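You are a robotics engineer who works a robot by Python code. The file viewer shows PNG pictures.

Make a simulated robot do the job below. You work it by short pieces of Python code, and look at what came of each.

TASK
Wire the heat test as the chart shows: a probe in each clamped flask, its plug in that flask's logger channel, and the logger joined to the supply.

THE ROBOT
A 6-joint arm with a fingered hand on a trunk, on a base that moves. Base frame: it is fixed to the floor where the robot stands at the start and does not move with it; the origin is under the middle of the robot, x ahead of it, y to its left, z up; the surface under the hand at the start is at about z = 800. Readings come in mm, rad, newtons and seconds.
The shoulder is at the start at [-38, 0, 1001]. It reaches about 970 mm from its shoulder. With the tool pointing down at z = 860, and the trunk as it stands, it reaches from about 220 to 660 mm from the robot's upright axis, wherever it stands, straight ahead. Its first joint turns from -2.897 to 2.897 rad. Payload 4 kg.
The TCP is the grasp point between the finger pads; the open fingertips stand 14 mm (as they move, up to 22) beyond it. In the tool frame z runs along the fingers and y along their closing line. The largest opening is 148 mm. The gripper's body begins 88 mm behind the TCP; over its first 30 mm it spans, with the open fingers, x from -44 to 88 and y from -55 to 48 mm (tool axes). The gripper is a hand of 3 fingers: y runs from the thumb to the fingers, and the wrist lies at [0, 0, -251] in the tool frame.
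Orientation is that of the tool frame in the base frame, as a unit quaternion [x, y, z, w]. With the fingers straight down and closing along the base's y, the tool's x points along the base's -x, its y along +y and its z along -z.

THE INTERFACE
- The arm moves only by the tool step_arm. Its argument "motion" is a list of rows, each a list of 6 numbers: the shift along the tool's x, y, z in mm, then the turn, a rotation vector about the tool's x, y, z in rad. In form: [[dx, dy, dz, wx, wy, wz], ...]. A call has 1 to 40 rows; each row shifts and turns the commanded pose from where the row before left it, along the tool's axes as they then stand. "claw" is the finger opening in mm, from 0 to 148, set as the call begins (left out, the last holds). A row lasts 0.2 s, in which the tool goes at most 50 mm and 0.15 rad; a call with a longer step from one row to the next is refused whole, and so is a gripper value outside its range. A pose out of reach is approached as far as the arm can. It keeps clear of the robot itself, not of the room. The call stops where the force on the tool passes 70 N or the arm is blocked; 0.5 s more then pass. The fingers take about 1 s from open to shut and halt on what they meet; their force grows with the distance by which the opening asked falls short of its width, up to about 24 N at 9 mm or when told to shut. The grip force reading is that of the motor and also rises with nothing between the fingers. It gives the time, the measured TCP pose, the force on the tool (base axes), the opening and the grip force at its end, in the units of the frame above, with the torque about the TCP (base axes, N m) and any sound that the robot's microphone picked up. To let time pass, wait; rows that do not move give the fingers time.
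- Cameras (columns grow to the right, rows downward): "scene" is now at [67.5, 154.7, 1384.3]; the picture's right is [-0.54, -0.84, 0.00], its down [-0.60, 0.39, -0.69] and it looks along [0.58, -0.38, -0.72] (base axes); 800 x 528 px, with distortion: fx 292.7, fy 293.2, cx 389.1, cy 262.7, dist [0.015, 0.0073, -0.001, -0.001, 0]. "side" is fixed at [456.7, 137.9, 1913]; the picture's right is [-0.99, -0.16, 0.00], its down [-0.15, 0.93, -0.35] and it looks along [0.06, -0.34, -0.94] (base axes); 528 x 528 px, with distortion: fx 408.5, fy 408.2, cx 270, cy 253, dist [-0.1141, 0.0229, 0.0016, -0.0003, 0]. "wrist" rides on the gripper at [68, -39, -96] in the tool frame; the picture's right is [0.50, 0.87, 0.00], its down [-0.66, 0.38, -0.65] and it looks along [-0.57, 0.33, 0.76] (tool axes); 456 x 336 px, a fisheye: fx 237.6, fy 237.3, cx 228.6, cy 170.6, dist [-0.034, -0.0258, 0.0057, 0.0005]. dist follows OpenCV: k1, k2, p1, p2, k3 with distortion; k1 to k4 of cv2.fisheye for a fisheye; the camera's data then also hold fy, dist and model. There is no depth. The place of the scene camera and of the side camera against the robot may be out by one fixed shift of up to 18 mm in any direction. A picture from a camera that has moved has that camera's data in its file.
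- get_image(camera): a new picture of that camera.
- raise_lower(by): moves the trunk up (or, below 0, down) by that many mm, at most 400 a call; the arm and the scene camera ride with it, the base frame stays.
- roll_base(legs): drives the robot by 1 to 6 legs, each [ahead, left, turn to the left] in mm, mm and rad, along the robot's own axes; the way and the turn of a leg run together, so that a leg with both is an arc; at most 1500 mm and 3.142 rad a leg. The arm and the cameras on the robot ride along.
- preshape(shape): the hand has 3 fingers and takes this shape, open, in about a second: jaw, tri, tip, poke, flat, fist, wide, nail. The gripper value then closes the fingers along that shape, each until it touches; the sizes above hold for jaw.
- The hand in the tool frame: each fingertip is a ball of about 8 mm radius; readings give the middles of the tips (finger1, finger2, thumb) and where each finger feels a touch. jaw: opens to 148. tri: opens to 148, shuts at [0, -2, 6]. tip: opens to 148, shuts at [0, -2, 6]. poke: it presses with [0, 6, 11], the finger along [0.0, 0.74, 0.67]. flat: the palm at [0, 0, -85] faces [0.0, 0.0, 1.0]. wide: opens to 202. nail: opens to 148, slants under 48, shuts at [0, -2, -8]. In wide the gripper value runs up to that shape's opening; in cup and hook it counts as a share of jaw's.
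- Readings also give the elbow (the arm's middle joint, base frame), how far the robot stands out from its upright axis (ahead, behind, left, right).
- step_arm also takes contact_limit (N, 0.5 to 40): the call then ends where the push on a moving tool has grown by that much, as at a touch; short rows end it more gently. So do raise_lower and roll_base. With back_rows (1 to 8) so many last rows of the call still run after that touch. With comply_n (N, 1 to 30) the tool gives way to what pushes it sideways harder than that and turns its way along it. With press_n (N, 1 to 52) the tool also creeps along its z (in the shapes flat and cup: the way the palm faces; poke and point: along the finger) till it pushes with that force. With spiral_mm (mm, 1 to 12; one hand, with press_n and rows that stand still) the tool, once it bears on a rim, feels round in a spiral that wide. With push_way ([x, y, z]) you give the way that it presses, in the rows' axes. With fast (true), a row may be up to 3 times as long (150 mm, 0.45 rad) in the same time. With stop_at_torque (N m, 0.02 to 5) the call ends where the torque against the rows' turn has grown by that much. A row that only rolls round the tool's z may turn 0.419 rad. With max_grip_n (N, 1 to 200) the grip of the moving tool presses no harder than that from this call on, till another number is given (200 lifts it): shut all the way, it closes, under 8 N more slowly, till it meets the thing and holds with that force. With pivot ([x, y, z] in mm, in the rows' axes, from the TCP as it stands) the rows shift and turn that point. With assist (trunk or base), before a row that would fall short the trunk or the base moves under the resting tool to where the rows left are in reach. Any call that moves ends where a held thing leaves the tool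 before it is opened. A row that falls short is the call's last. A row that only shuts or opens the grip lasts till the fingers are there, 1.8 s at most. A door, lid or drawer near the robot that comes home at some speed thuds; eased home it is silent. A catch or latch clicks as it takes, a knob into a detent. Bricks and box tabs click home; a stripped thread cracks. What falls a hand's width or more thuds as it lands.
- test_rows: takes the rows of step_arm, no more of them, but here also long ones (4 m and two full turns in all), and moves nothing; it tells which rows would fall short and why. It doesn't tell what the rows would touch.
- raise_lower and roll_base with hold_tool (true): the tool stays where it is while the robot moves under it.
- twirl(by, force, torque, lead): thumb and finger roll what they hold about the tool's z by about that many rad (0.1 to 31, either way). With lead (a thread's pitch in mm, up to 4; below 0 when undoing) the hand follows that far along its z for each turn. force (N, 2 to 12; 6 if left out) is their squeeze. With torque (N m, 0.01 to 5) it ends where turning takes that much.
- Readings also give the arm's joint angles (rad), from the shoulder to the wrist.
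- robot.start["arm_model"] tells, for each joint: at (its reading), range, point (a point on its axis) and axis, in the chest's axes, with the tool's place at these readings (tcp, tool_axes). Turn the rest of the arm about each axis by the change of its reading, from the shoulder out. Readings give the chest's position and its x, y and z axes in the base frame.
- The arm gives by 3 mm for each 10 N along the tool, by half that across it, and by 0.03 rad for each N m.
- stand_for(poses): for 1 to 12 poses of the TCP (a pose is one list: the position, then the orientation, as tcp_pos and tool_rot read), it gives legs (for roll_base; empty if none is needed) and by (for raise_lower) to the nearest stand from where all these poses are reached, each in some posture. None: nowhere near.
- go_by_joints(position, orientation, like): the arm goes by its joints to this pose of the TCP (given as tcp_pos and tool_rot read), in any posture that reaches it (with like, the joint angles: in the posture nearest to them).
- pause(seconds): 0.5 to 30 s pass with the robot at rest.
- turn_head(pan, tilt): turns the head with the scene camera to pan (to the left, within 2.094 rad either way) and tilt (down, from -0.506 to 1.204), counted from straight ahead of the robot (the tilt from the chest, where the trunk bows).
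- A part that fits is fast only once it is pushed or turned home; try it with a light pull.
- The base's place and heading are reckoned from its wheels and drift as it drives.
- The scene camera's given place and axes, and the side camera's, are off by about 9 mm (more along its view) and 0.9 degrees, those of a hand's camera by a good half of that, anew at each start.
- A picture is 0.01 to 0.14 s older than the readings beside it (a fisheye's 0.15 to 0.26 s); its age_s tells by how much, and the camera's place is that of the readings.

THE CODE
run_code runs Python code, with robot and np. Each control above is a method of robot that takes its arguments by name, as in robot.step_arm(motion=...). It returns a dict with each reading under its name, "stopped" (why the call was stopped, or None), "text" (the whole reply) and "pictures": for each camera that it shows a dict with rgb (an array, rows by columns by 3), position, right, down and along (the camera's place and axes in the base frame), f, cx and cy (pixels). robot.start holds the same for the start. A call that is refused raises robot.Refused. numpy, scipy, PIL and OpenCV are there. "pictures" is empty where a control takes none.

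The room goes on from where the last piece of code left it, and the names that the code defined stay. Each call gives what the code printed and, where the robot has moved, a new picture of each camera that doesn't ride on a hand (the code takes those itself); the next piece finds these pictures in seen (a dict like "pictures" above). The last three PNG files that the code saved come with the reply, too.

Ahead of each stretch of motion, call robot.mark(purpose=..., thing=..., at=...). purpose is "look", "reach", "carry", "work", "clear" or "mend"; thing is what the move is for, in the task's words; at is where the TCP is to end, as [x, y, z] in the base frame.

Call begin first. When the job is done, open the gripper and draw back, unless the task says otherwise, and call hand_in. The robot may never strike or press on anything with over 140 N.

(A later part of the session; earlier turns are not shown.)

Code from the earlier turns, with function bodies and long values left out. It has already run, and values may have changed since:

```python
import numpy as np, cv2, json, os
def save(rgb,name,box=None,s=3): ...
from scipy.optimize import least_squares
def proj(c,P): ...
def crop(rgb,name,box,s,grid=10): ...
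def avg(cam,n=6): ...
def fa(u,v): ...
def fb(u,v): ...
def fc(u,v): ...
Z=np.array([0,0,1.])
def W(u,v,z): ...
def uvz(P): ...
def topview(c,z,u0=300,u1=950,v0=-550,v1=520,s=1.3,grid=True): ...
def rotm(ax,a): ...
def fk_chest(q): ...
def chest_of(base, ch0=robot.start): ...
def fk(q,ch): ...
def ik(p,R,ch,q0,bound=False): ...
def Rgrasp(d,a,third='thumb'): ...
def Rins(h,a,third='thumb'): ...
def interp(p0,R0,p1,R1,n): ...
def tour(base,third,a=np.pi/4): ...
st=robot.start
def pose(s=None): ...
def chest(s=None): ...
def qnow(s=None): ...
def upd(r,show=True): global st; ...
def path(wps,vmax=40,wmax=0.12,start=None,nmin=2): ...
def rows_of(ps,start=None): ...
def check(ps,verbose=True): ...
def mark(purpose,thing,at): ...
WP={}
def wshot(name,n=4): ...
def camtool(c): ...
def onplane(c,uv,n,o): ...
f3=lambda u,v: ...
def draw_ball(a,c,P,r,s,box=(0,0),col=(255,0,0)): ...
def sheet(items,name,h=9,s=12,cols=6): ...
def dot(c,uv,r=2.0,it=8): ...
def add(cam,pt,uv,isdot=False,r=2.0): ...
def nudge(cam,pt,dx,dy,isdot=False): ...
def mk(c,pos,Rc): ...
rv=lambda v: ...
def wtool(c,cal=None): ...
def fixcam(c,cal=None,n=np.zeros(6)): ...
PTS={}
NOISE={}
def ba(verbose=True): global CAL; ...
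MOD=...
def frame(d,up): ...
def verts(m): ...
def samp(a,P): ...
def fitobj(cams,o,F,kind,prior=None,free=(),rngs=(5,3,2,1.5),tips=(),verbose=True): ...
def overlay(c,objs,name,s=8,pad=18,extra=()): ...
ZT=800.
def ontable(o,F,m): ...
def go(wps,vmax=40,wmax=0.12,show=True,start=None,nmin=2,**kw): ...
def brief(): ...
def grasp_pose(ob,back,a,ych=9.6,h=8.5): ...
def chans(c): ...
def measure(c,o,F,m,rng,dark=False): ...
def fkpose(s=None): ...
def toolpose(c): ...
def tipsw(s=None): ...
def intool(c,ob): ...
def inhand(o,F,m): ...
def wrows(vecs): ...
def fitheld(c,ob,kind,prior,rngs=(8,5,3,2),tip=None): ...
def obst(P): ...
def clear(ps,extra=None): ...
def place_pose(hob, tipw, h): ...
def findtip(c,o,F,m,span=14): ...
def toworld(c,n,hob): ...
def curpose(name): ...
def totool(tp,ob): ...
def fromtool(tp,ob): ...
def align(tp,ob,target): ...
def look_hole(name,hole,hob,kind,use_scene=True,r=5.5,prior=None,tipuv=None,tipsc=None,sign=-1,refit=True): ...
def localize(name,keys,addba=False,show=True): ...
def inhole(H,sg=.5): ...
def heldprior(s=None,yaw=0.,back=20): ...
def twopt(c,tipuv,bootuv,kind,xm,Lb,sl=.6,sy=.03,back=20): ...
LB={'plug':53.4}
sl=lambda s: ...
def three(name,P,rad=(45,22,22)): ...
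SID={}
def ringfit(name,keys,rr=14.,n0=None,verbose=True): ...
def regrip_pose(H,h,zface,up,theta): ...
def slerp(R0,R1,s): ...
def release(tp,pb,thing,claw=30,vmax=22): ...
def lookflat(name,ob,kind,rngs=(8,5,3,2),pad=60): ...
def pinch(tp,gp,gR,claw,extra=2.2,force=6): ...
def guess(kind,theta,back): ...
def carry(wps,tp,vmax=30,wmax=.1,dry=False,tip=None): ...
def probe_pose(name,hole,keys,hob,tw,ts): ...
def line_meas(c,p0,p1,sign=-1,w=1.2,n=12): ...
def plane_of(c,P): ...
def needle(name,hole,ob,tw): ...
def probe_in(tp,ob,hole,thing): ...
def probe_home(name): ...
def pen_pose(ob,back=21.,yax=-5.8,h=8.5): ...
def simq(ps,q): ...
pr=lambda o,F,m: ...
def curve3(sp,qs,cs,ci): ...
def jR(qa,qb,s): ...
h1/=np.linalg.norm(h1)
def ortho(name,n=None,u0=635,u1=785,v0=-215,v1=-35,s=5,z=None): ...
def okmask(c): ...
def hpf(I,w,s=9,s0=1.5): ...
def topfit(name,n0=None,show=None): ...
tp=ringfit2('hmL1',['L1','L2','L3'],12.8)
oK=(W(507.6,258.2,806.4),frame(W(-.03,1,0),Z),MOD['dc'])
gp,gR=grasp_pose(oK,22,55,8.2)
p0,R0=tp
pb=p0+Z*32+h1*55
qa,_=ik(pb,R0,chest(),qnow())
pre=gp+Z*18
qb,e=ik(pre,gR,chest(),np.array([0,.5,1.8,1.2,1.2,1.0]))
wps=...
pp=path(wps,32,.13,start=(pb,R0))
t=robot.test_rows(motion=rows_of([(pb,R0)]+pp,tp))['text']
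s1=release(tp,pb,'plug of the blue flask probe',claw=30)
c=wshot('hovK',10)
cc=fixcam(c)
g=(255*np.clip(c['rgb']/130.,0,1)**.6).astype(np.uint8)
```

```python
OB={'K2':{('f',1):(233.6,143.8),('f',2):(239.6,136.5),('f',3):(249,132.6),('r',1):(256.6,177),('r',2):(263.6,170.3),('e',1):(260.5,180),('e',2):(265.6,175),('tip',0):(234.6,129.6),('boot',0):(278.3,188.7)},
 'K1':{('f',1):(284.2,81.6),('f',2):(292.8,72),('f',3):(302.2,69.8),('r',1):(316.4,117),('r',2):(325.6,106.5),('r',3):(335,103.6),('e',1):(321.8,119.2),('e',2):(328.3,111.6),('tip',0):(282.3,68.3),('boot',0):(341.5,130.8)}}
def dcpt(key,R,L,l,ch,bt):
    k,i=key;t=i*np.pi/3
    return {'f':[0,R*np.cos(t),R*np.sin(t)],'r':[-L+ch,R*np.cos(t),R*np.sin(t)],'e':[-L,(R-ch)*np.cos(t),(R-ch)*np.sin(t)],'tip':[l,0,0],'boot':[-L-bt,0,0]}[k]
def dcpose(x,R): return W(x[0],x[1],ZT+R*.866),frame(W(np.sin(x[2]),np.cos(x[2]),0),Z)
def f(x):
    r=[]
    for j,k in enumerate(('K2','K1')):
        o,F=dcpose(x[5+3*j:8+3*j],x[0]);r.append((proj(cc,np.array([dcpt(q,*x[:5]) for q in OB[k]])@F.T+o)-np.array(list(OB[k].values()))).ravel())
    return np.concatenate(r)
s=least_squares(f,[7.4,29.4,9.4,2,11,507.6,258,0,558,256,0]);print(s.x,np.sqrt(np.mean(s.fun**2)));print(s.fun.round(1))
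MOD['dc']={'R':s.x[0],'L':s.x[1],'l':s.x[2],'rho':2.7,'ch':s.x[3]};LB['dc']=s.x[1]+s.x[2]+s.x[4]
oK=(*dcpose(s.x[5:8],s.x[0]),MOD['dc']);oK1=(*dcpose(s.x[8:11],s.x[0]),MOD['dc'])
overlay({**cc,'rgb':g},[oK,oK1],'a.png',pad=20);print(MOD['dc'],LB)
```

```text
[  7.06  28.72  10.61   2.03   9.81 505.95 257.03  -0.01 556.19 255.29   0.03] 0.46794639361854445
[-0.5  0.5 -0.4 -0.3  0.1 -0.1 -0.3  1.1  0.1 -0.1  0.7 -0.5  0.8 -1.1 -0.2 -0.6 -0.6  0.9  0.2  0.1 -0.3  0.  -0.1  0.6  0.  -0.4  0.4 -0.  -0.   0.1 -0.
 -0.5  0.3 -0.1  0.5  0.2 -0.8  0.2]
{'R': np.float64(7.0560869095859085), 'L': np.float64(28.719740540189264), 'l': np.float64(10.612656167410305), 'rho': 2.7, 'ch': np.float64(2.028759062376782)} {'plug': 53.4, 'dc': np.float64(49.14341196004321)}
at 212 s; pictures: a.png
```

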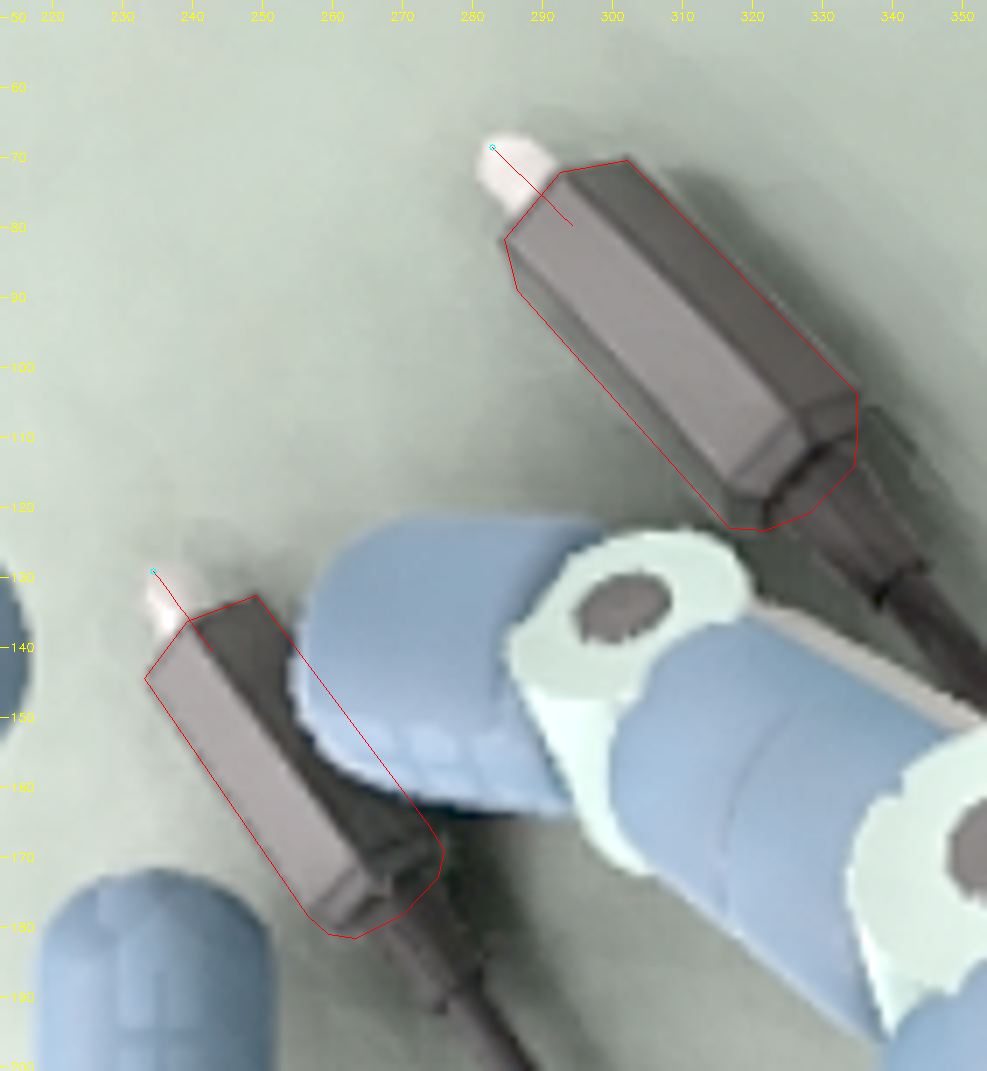

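```python
gp,gR=grasp_pose(oK,22,55,8.0);tp=curpose('hovK');print(uvz(gp-tp[0]))
pinch(tp,gp,gR,24,extra=2.4,force=6)
c=wshot('gK');g=(255*np.clip(c['rgb']/150.,0,1)**.7).astype(np.uint8);save(g,'a.png',(150,70,330,240),5);tp=curpose('gK');print(tp[0]-gp)
dG=np.array([0,-.77,.64]);hG=(np.array([0,-14.5,30.])-dG*10.6,frame(dG,[0,-.8,-.6]),MOD['dc'])
hK=W(-1,-.1,0);hK/=np.linalg.norm(hK)
p1,R1=place_pose(hG,PTS['LDC']+Z*10,hK)
pm,Rm=place_pose(hG,W(500,20,890),W(-.75,.66,0))
pm2,Rm2=place_pose(hG,W(555,-190,885),W(-1,.1,0))
pn,Rn=place_pose(hG,W(650,-258,877),hK)
wps=[(tp[0]+Z*60+W(-3,-45,0),slerp(tp[1],Rm,.25)),(pm,Rm),(pm2,Rm2),(pn,Rn)]
qs=carry(wps,tp,26,.11,dry=True,tip=np.array([0,-15,30.]));print(qs[::3])
```

```text
[ -2.7   -1.99 -11.58]
time_s: 214.4 | tcp_pos: [553.6, 70.5, 819.6] | force: [-0.1, 1.2, 2.4] | torque: [-0.03, -0.02, 0.0] | finger_gap: 24.3 | gripper_force: 0.0 | fingertips: [[17.0, 8.5, 6.4], [-17.0, 9.9, 5.1], [0.8, -20.2, 5.9]] | touch: [[19.8, 16.5, 11.1], [-20.1, 15.5, 10.8], -] | joint angles: [0.213, 0.497, 0.0, 2.051, 1.401, 1.026, 0.475] | stopped in row 7: the force on the tool changed by as much as was asked; the commanded pose now lies on the row's line, as far along as the tool got
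time_s: 216.1 | tcp_pos: [552.6, 71.2, 817.3] | force: [0.8, 1.3, 1.9] | mean force: [0.2, 0.3, 2.04] | torque: [-0.02, -0.03, 0.0] | finger_gap: 7.3 | gripper_force: 5.8 | fingertips: [[12.5, 4.4, 5.1], [-12.5, 4.2, 4.7], [0.3, -5.4, 3.8]] | touch: [[5.6, 5.7, 6.7], [-6.6, 6.8, 7.1], [0.7, 0.1, 7.5]] | joint angles: [0.211, 0.501, 0.0, 2.053, 1.405, 1.025, 0.468]
[ 0.2  -0.25 -1.69]
rows 36 qend [ 0.96  0.38  1.97 -4.56  0.68  4.12] err 0.000 margin [ 1.9   1.37 -0.03 -1.7   0.98 -1.12] min|q5| 0.41 maxdq [0.16 0.07 0.1  0.44 0.11 0.29]
clear {'palm': (57, 'table', 0), 'cuff': (111, 'table', 0), 'wrist': (135, 'blue', 0), 'cam': (91, 'pink', 0), 'k1': (40, 'table', 0), 'k2': (36, 'table', 0), 'kt': (68, 'logger', 32), 'tip': (23, 'logger', 32)}
[[ 0.21  0.5   2.05  1.41  1.02  0.47]
 [ 0.21  0.45  2.06  1.36  1.    0.51]
 [ 0.17  0.26  2.06  1.05  0.83  0.72]
 [ 0.09  0.13  2.07  0.63  0.69  1.  ]
 [-0.04  0.05  2.08  0.07  0.62  1.46]
 [-0.18  0.03  2.12 -0.5   0.69  1.93]
 [-0.3   0.04  2.2  -0.93  0.85  2.24]
 [-0.31  0.03  2.37 -1.33  0.93  2.43]
 [ 0.01 -0.08  2.56 -1.88  0.65  2.55]
 [ 0.46 -0.08  2.58 -2.97  0.41  3.15]
 [ 0.83  0.06  2.45 -4.    0.54  3.78]
 [ 0.96  0.25  2.19 -4.39  0.65  3.98]
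 [ 0.96  0.38  1.97 -4.56  0.68  4.12]]
at 216 s; pictures: scene, side, a.png
```

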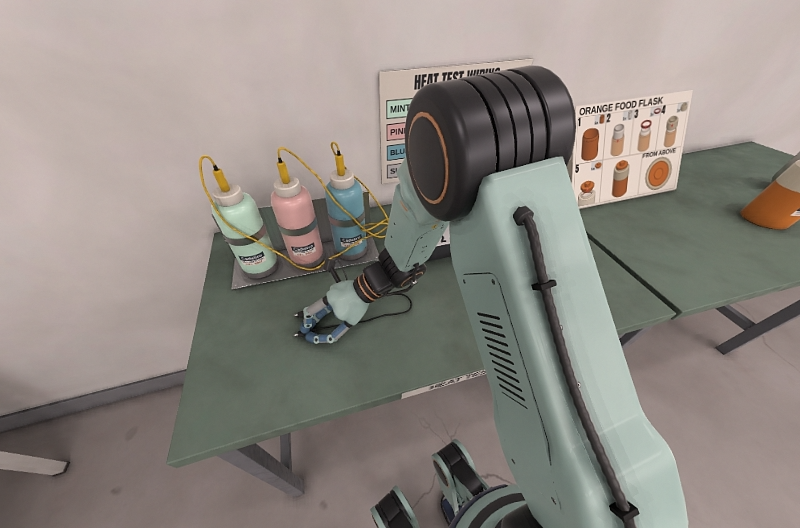

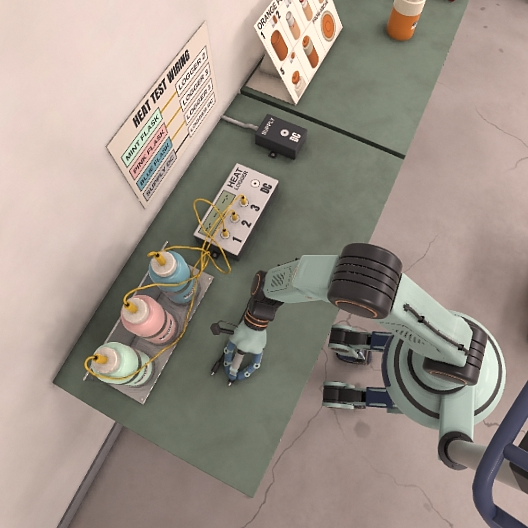

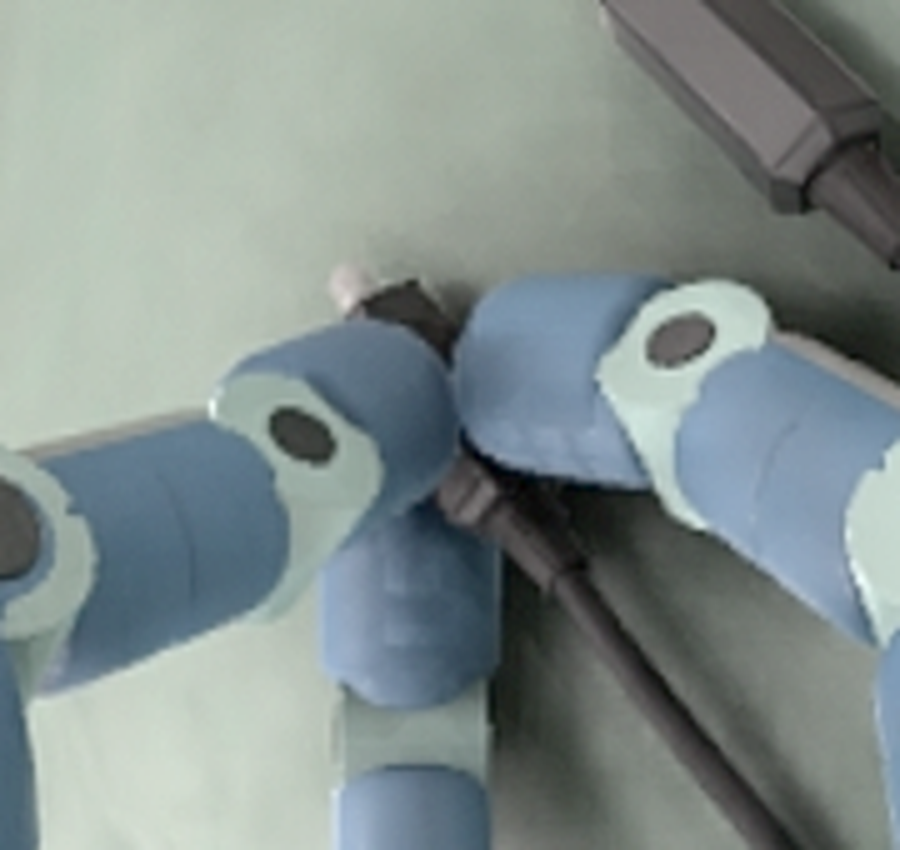

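```python
qa,_=ik(tp[0]+Z*50+W(0,-30,0),tp[1],chest(),qnow());qb,e=ik(pn,Rn,chest(),np.array([.96,.38,1.97,1.72,.68,-2.16]));print(qa,qb,e)
for s_ in(0,.2,.4,.6,.8,1):
    r=jR(qa,qb,s_);print(s_,uvz(r[0]).round(0),'z',uvz(r[1][:,2]),'tail',uvz(-r[1]@dG))
wps=[(tp[0]+Z*55+W(-2,-35,0),jR(qa,qb,.06)[1]),(W(505,90,915),jR(qa,qb,.3)[1]),(W(525,-60,925),jR(qa,qb,.58)[1]),(W(560,-195,922),jR(qa,qb,.84)[1]),(pn,Rn)]
qs=carry(wps,tp,24,.11,dry=True,tip=np.array([0,-15,30.]));print(qs[::3])
```

```text
[0.29 0.39 2.07 1.29 1.09 0.57] [ 0.96  0.38  1.97  1.72  0.68 -2.17] 1.0376750016704156e-15
0 [506. 204. 867.] z [-0.01  0.82 -0.57] tail [ 0.01 -0.96 -0.27]
0.2 [566. 132. 866.] z [ 0.22  0.76 -0.61] tail [ 0.19 -0.98 -0.11]
0.4 [611.  46. 870.] z [ 0.42  0.65 -0.63] tail [ 0.26 -0.94  0.22]
0.6 [640. -51. 878.] z [ 0.59  0.49 -0.65] tail [ 0.21 -0.77  0.6 ]
0.8 [ 649. -154.  891.] z [ 0.7   0.29 -0.65] tail [ 0.1  -0.44  0.89]
1 [ 636. -259.  907.] z [ 0.77  0.08 -0.64] tail [-0.  0.  1.]
rows 29 qend [ 0.96  0.38  1.97  1.72  0.68 -2.17] err 0.000 margin [1.83 1.56 0.25 1.14 0.97 0.84] min|q5| 0.68 maxdq [0.05 0.06 0.05 0.04 0.05 0.13]
clear {'palm': (55, 'table', 0), 'cuff': (103, 'table', 0), 'wrist': (132, 'table', 0), 'cam': (98, 'blue', 0), 'k1': (43, 'table', 0), 'k2': (38, 'table', 0), 'kt': (68, 'logger', 25), 'tip': (23, 'logger', 25)}
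[[ 0.21  0.5   2.05  1.41  1.02  0.47]
 [ 0.22  0.46  2.07  1.39  1.03  0.48]
 [ 0.32  0.3   2.16  1.36  1.04  0.32]
 [ 0.45  0.18  2.26  1.38  1.01 -0.02]
 [ 0.59  0.12  2.3   1.38  1.   -0.37]
 [ 0.74  0.1   2.31  1.39  0.99 -0.73]
 [ 0.88  0.13  2.3   1.44  0.97 -1.11]
 [ 0.97  0.17  2.24  1.49  0.92 -1.46]
 [ 1.03  0.24  2.17  1.58  0.86 -1.82]
 [ 0.99  0.33  2.04  1.69  0.73 -2.08]]
at 216 s; pictures: none, as the robot has not moved
```

```python
mark('carry','DC lead plug for the logger',p1)
carry(wps,tp,24,.11)
c=three('frD',PTS['LDC']+Z*20,rad=(45,45,45));g=(255*np.clip(c['rgb']/220.,0,1)**.7).astype(np.uint8);crop(g,'c.png',(195,100,290,200),10,5)
```

```text
time_s: 222.4 | tcp_pos: [529.5, -436.2, 909.1] | force: [-0.2, 1.0, 0.4] | torque: [-0.04, 0.02, 0.03] | finger_gap: 7.2 | gripper_force: 6.2 | fingertips: [[9.9, 4.2, 4.5], [-11.1, 5.6, 3.8], [0.4, -3.9, 4.3]] | touch: [[5.4, 4.4, 7.2], [-5.5, 6.2, 9.2], -] | joint angles: [0.956, 0.37, 0.0, 1.974, 1.717, 0.672, -2.154]
at 222 s; pictures: scene, side, a.png, c.png
```

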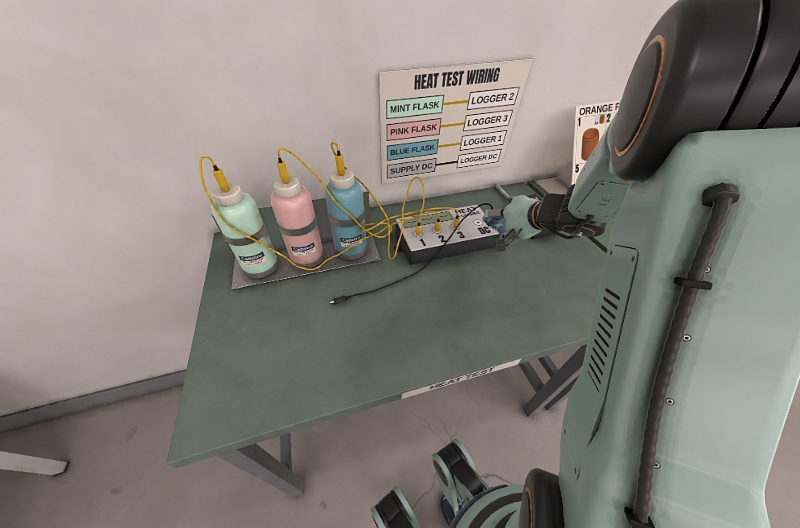

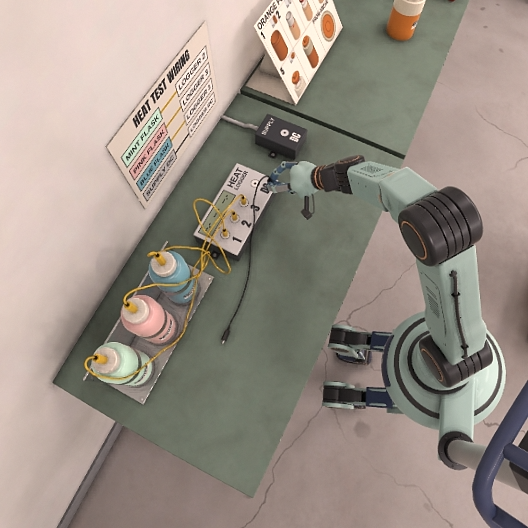

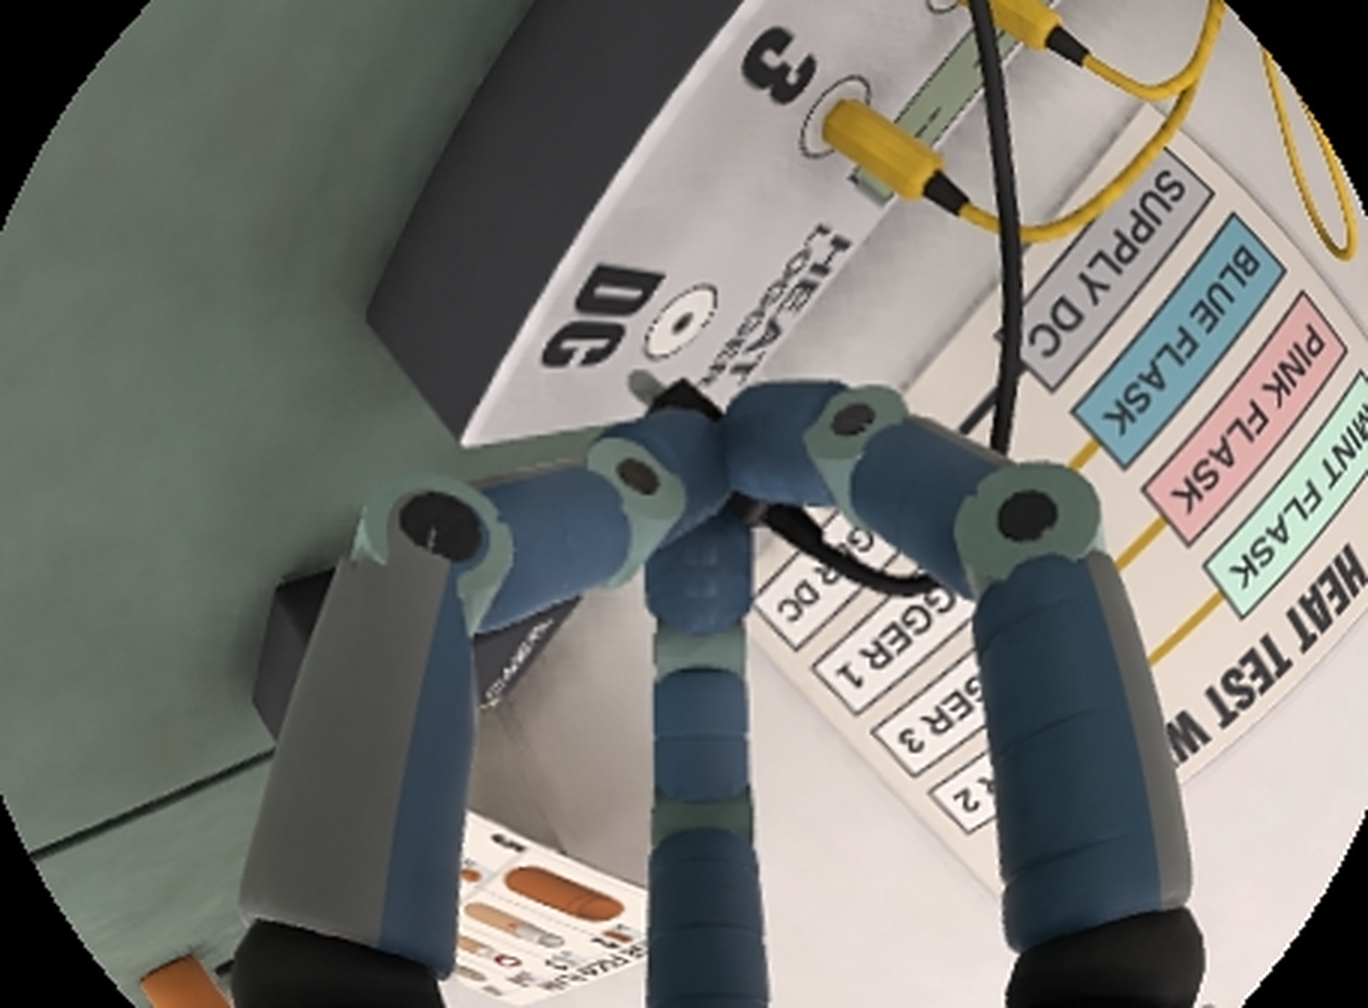

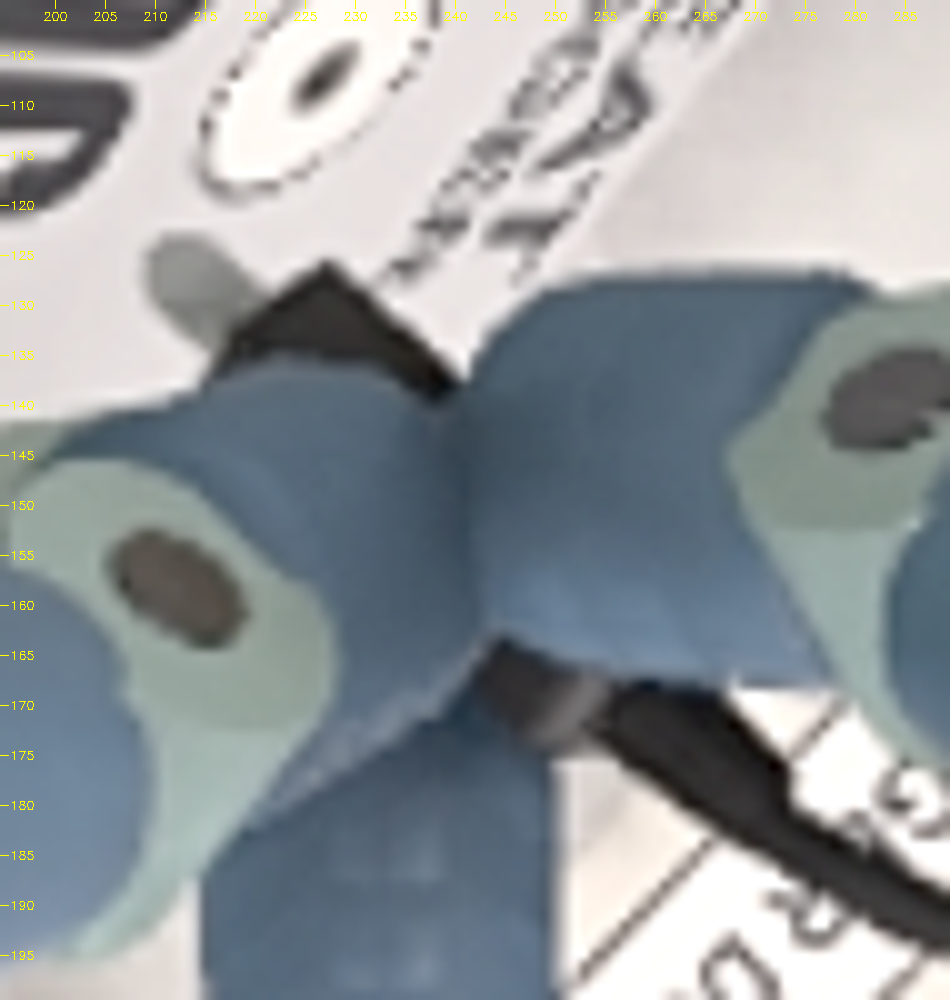

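```python
T=np.array(st['fingertips']);xm=(T[0,0]+T[1,0])/2
hP=twopt(WP['frD'],(210.4,124.0),(270.7,181),'dc',xm,LB['dc'],back=22)
tp=ringfit('frD',['LDC','L3'],12.8);tp=topfit('frD',NOISE['frD'])
ob=fromtool(tp,hP);print(uvz(ob[1][:,0]))
p1,R1=place_pose(hP,PTS['LDC']+Z*7,hK)
pq,Rq=place_pose(hP,PTS['LDC']+Z*15+W(-18,0,0),hK)
mark('carry','DC lead plug for the logger',p1)
go([(pq,Rq),(p1,R1)],11,.06,start=tp,max_grip_n=8.5)
c=three('ovD',PTS['LDC']+Z*20,rad=(45,25,25));g=(255*np.clip(c['rgb']/220.,0,1)**.7).astype(np.uint8);crop(g,'c.png',(180,90,290,200),9,5)
```

```text
in-plane length 48.0 tip [ -1.55 -15.43  30.33] d [-0.03 -0.79  0.61] theta 52.2
frD n 103 [ 0.61  0.04 -0.25 -0.    0.21  0.06] r 12.78 rms 0.22
frD topfit [ 0.22  0.56  0.14 -0.57  0.96 -0.98] rms 0.642
[-0.03 -0.03 -1.  ]
time_s: 224.3 | tcp_pos: [573.8, -455.0, 892.4] | force: [-0.1, 0.7, 0.3] | torque: [0.03, -0.01, -0.01] | finger_gap: 7.1 | gripper_force: 8.6 | fingertips: [[9.9, 4.2, 4.5], [-10.5, 3.5, 3.8], [0.4, -3.9, 4.3]] | touch: [[5.4, 4.8, 8.9], [-6.1, 6.8, 10.0], -] | joint angles: [0.902, 0.478, 0.0, 1.841, 1.777, 0.648, -2.135]
  off [-2.16 -1.55 -0.45] [-0.21  0.23 -0.02]
at 224 s; pictures: scene, side, a.png, b.png, c.png
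```

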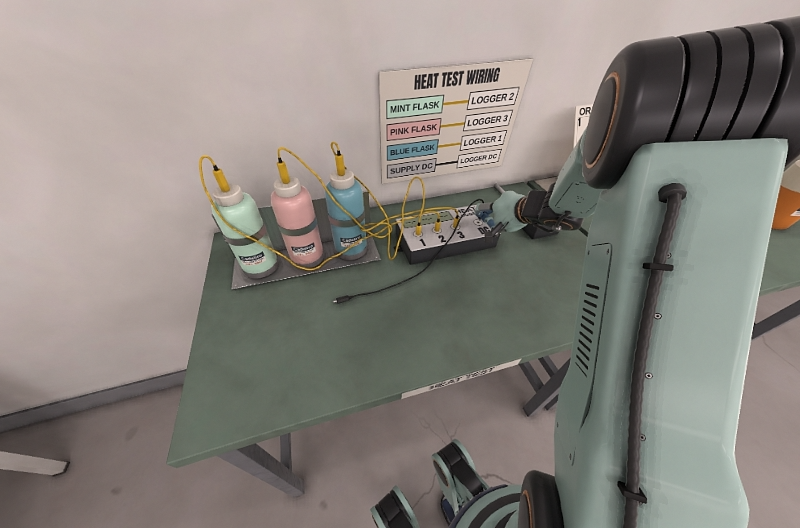

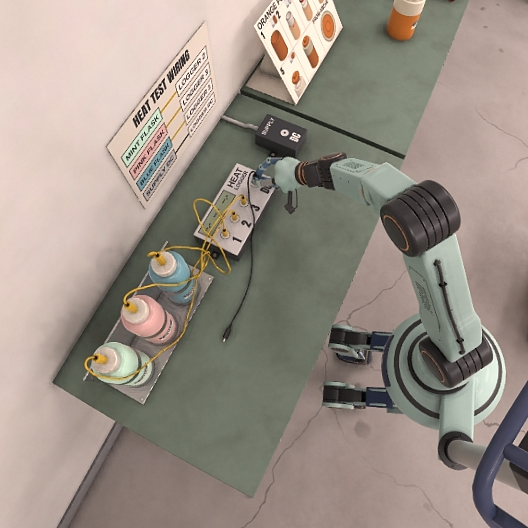

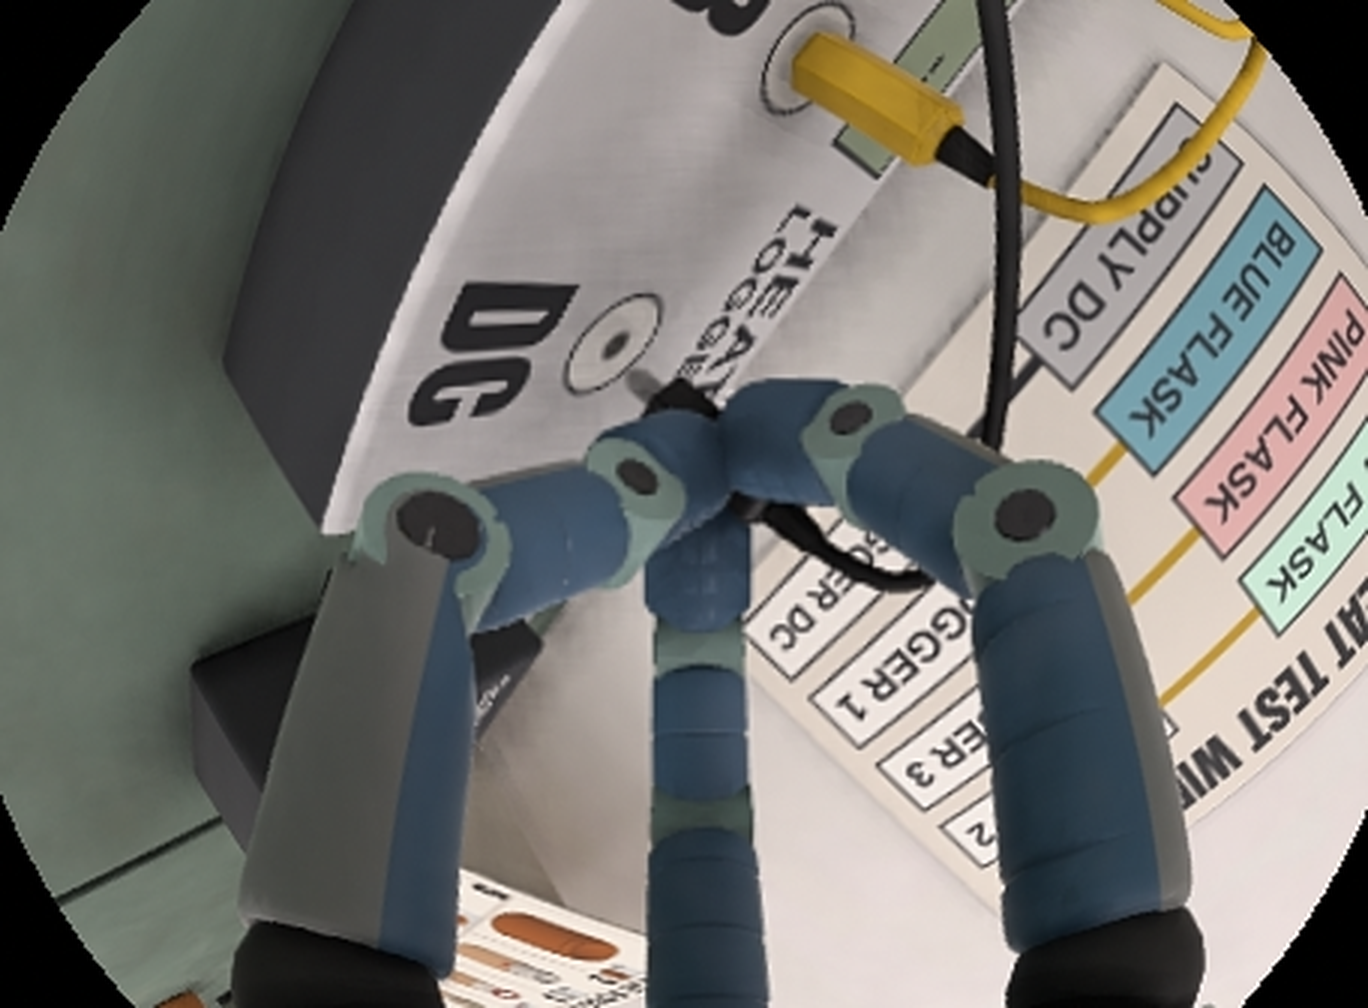

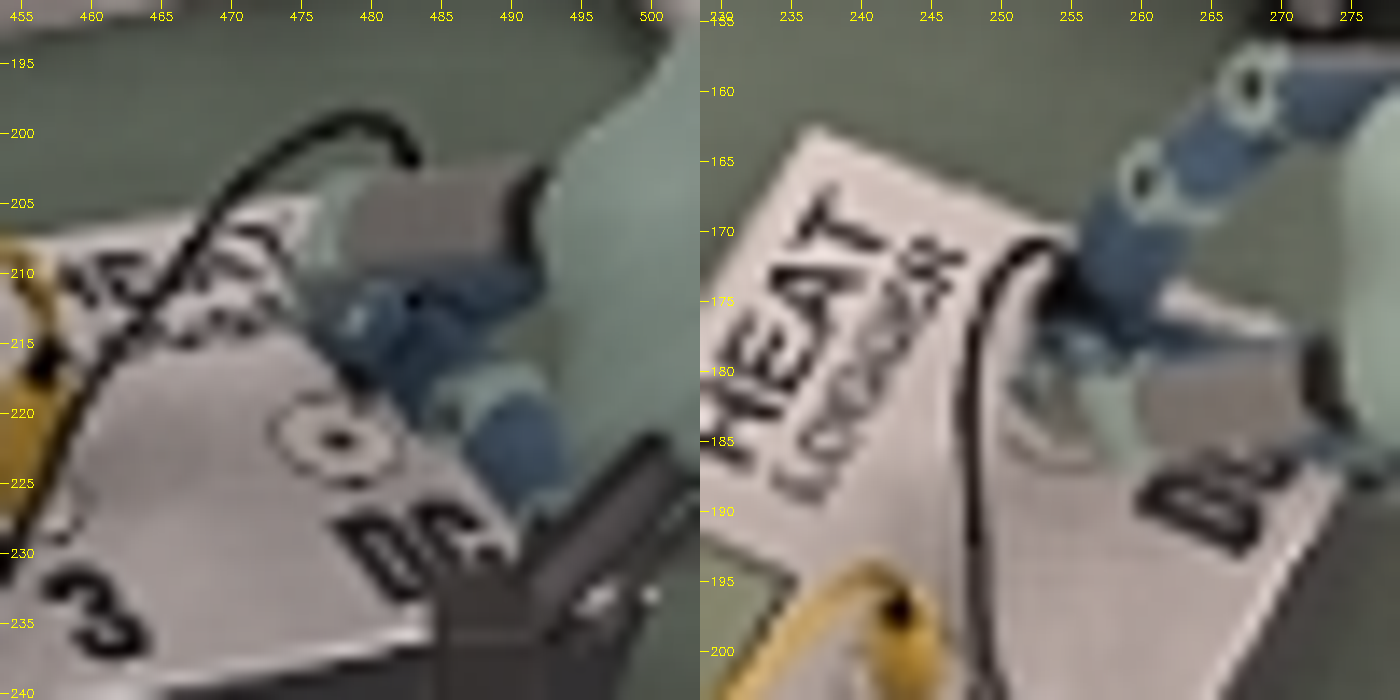

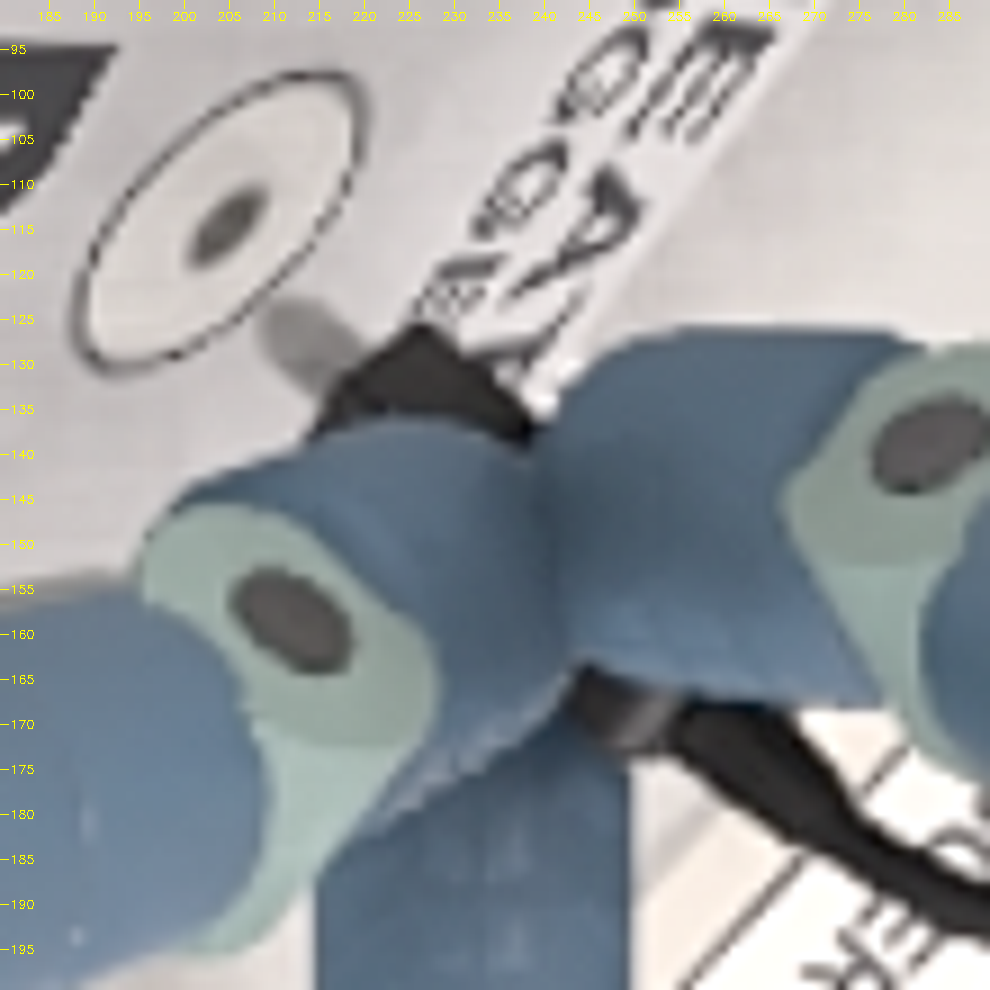

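```python
T=np.array(st['fingertips']);xm=(T[0,0]+T[1,0])/2
hP=twopt(WP['ovD'],(209.4,124.0),(270.6,180.2),'dc',-.5,LB['dc'],sl=.8,back=22)
tp=ringfit('ovD',['LDC','L3'],12.8);t_=tp;tp=topfit('ovD',NOISE['ovD']);print(uvz(t_[0]-tp[0]))
ob=fromtool(tp,hP);tip=ob[0]+ob[1][:,0]*10.6;print(uvz(tip-PTS['LDC']),uvz(ob[1][:,0])*100)
cw=fixcam(WP['ovD'],None,NOISE['ovD']);print(proj(cw,PTS['LDC']),dot(WP['ovD'],(204.8,114.8),5.5))
ci=fixcam(SID['ovD'],None,NOISE['SI']);print('side boot',proj(ci,[tip-ob[1][:,0]*49.1,tip-ob[1][:,0]*39]))
al=align(tp,ob,PTS['LDC']+Z*2);print(uvz(al[0]-tp[0]))
go([al],4,.04,start=tp)
c=wshot('ovD2');tp=ringfit('ovD2',['LDC','L3'],12.8);tp=topfit('ovD2',NOISE['ovD2'])
ob=fromtool(tp,hP);cw=fixcam(c,None,NOISE['ovD2'])
print('pred tip-hole',uvz(ob[0]+ob[1][:,0]*10.6-PTS['LDC']))
overlay(cw,[ob],'a.png',s=10,pad=30,extra=[PTS['LDC']])
```

```text
in-plane length 47.8 tip [ -1.43 -16.11  29.55] d [-0.03 -0.81  0.59] theta 53.9
ovD n 95 [ 0.02  0.72  1.09  0.07  0.11 -0.  ] r 12.77 rms 0.15
ovD topfit [-0.54  1.19  1.55 -0.18  0.77 -0.98] rms 0.719
[ 0.68 -0.28 -0.46]
[-3.12 -0.99  8.05] [ -3.46  -0.72 -99.94]
[[204.45 114.36]] [204.79 114.65]
side boot [[254.48 172.69]
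 [254.72 174.6 ]]
[ 2.05  0.77 -6.52]
time_s: 225.2 | tcp_pos: [577.5, -454.2, 887.6] | force: [-0.1, 0.0, -0.2] | torque: [0.02, 0.01, 0.04] | finger_gap: 7.1 | gripper_force: 8.6 | fingertips: [[9.9, 4.2, 4.5], [-10.5, 3.5, 3.8], [-0.2, -4.0, 3.0]] | touch: [[6.3, 5.6, 9.9], [-5.7, 5.9, 9.5], -] | joint angles: [0.902, 0.499, 0.0, 1.855, 1.868, 0.681, -2.225]
  off [ 1.44 -0.65  0.11] [-0.02 -0.2   0.24]
ovD2 n 102 [ 0.37 -0.71 -0.07 -0.24  0.33  0.09] r 12.77 rms 0.17
ovD2 topfit [-0.04 -0.39  0.28 -0.92  1.73 -2.03] rms 0.720
pred tip-hole [ 0.96 -0.58  1.68]
at 225 s; pictures: scene, side, a.png
```

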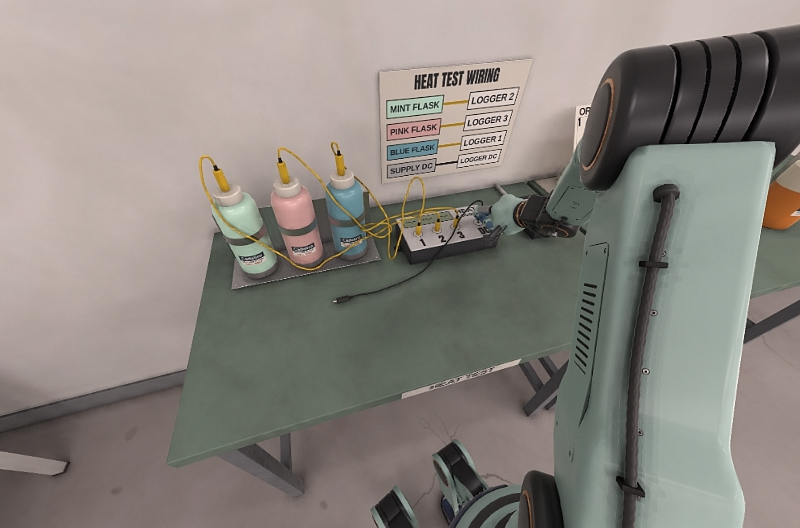

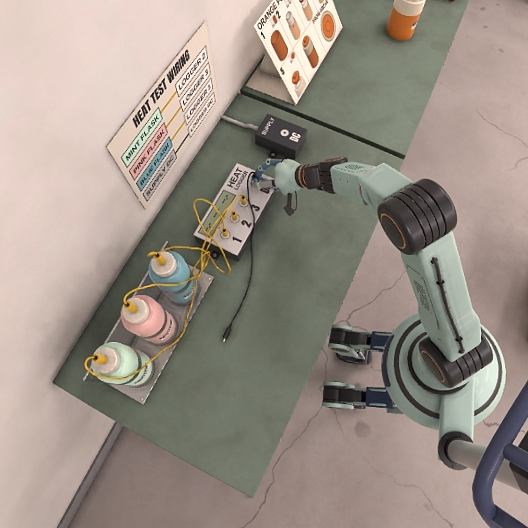

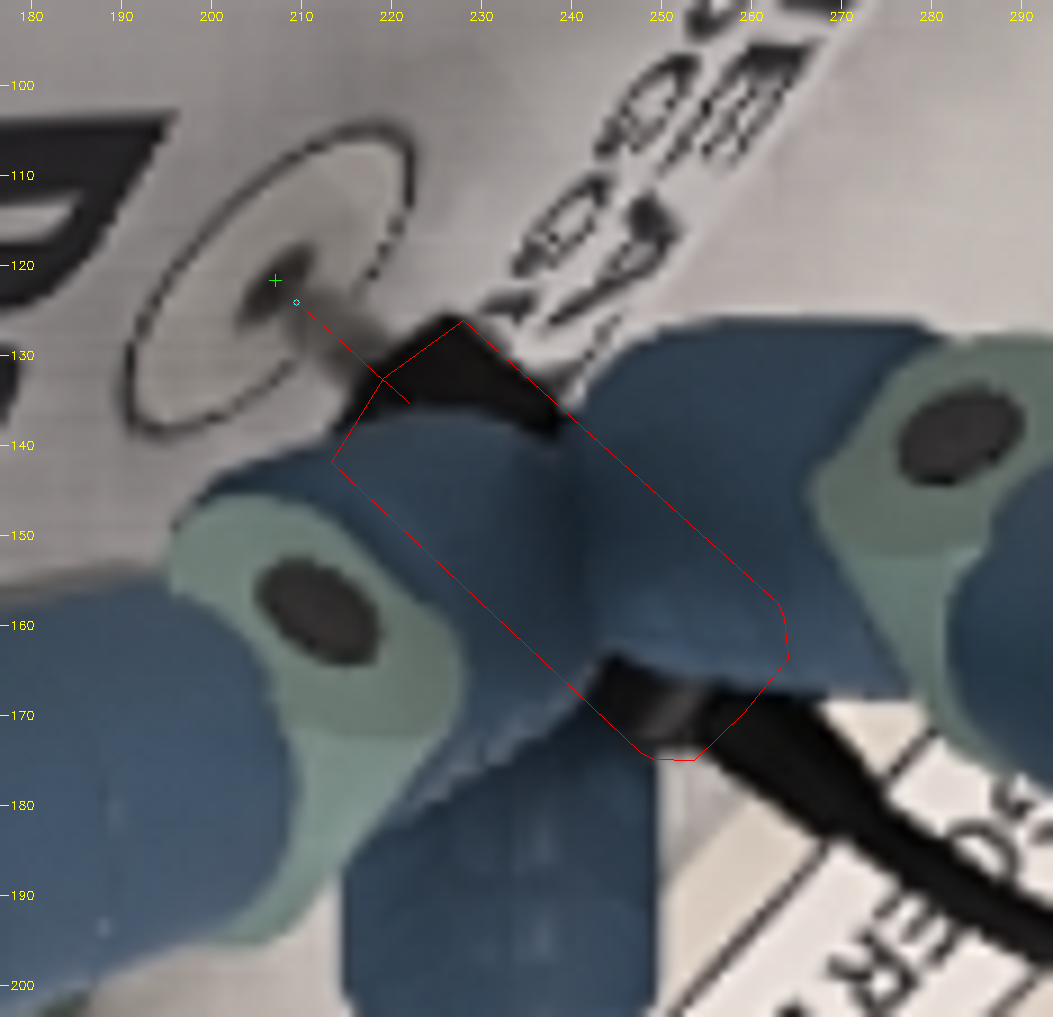

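```python
mark('work','DC lead plug for the logger',tp[0]-Z*12)
upd(robot.step_arm(motion=wrows([W(-.8,.45,-.4)]+[-Z*1.4]*8),contact_limit=5.5,max_grip_n=10),False);brief()
c=wshot('inD');tp=ringfit('inD',['LDC','L3'],12.8);tp=topfit('inD',NOISE['inD'])
ob=fromtool(tp,hP);cw=fixcam(c,None,NOISE['inD'])
print('pred tip-hole',uvz(ob[0]+ob[1][:,0]*10.6-PTS['LDC']),uvz(tp[0]-PTS['LDC']))
overlay({**cw,'rgb':(255*np.clip(c['rgb']/200.,0,1)**.7).astype(np.uint8)},[ob],'a.png',s=10,pad=30,extra=[PTS['LDC']])
```

```text
time_s: 226.9 | tcp_pos: [576.1, -455.3, 885.3] | force: [-0.1, 0.1, 1.6] | torque: [0.01, -0.01, -0.01] | finger_gap: 6.4 | gripper_force: 9.6 | fingertips: [[9.9, 4.2, 4.5], [-12.1, 4.8, 4.2], [0.1, -3.0, 3.6]] | touch: [[6.6, 5.1, 7.5], [-6.3, 6.4, 9.2], -] | joint angles: [0.902, 0.503, 0.0, 1.857, 1.876, 0.682, -2.236] | stopped in row 6: the force on the tool changed by as much as was asked; the commanded pose now lies on the row's line, as far along as the tool got
inD n 102 [ 1.17  0.24 -0.8  -0.04  0.13  0.01] r 12.72 rms 0.14
inD topfit [ 0.37  0.67 -0.52 -1.61 -0.3  -3.43] rms 0.750
pred tip-hole [ 1.16 -0.84 -1.  ] [-13.44  -1.09  29.34]
at 227 s; pictures: scene, side, a.png
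```

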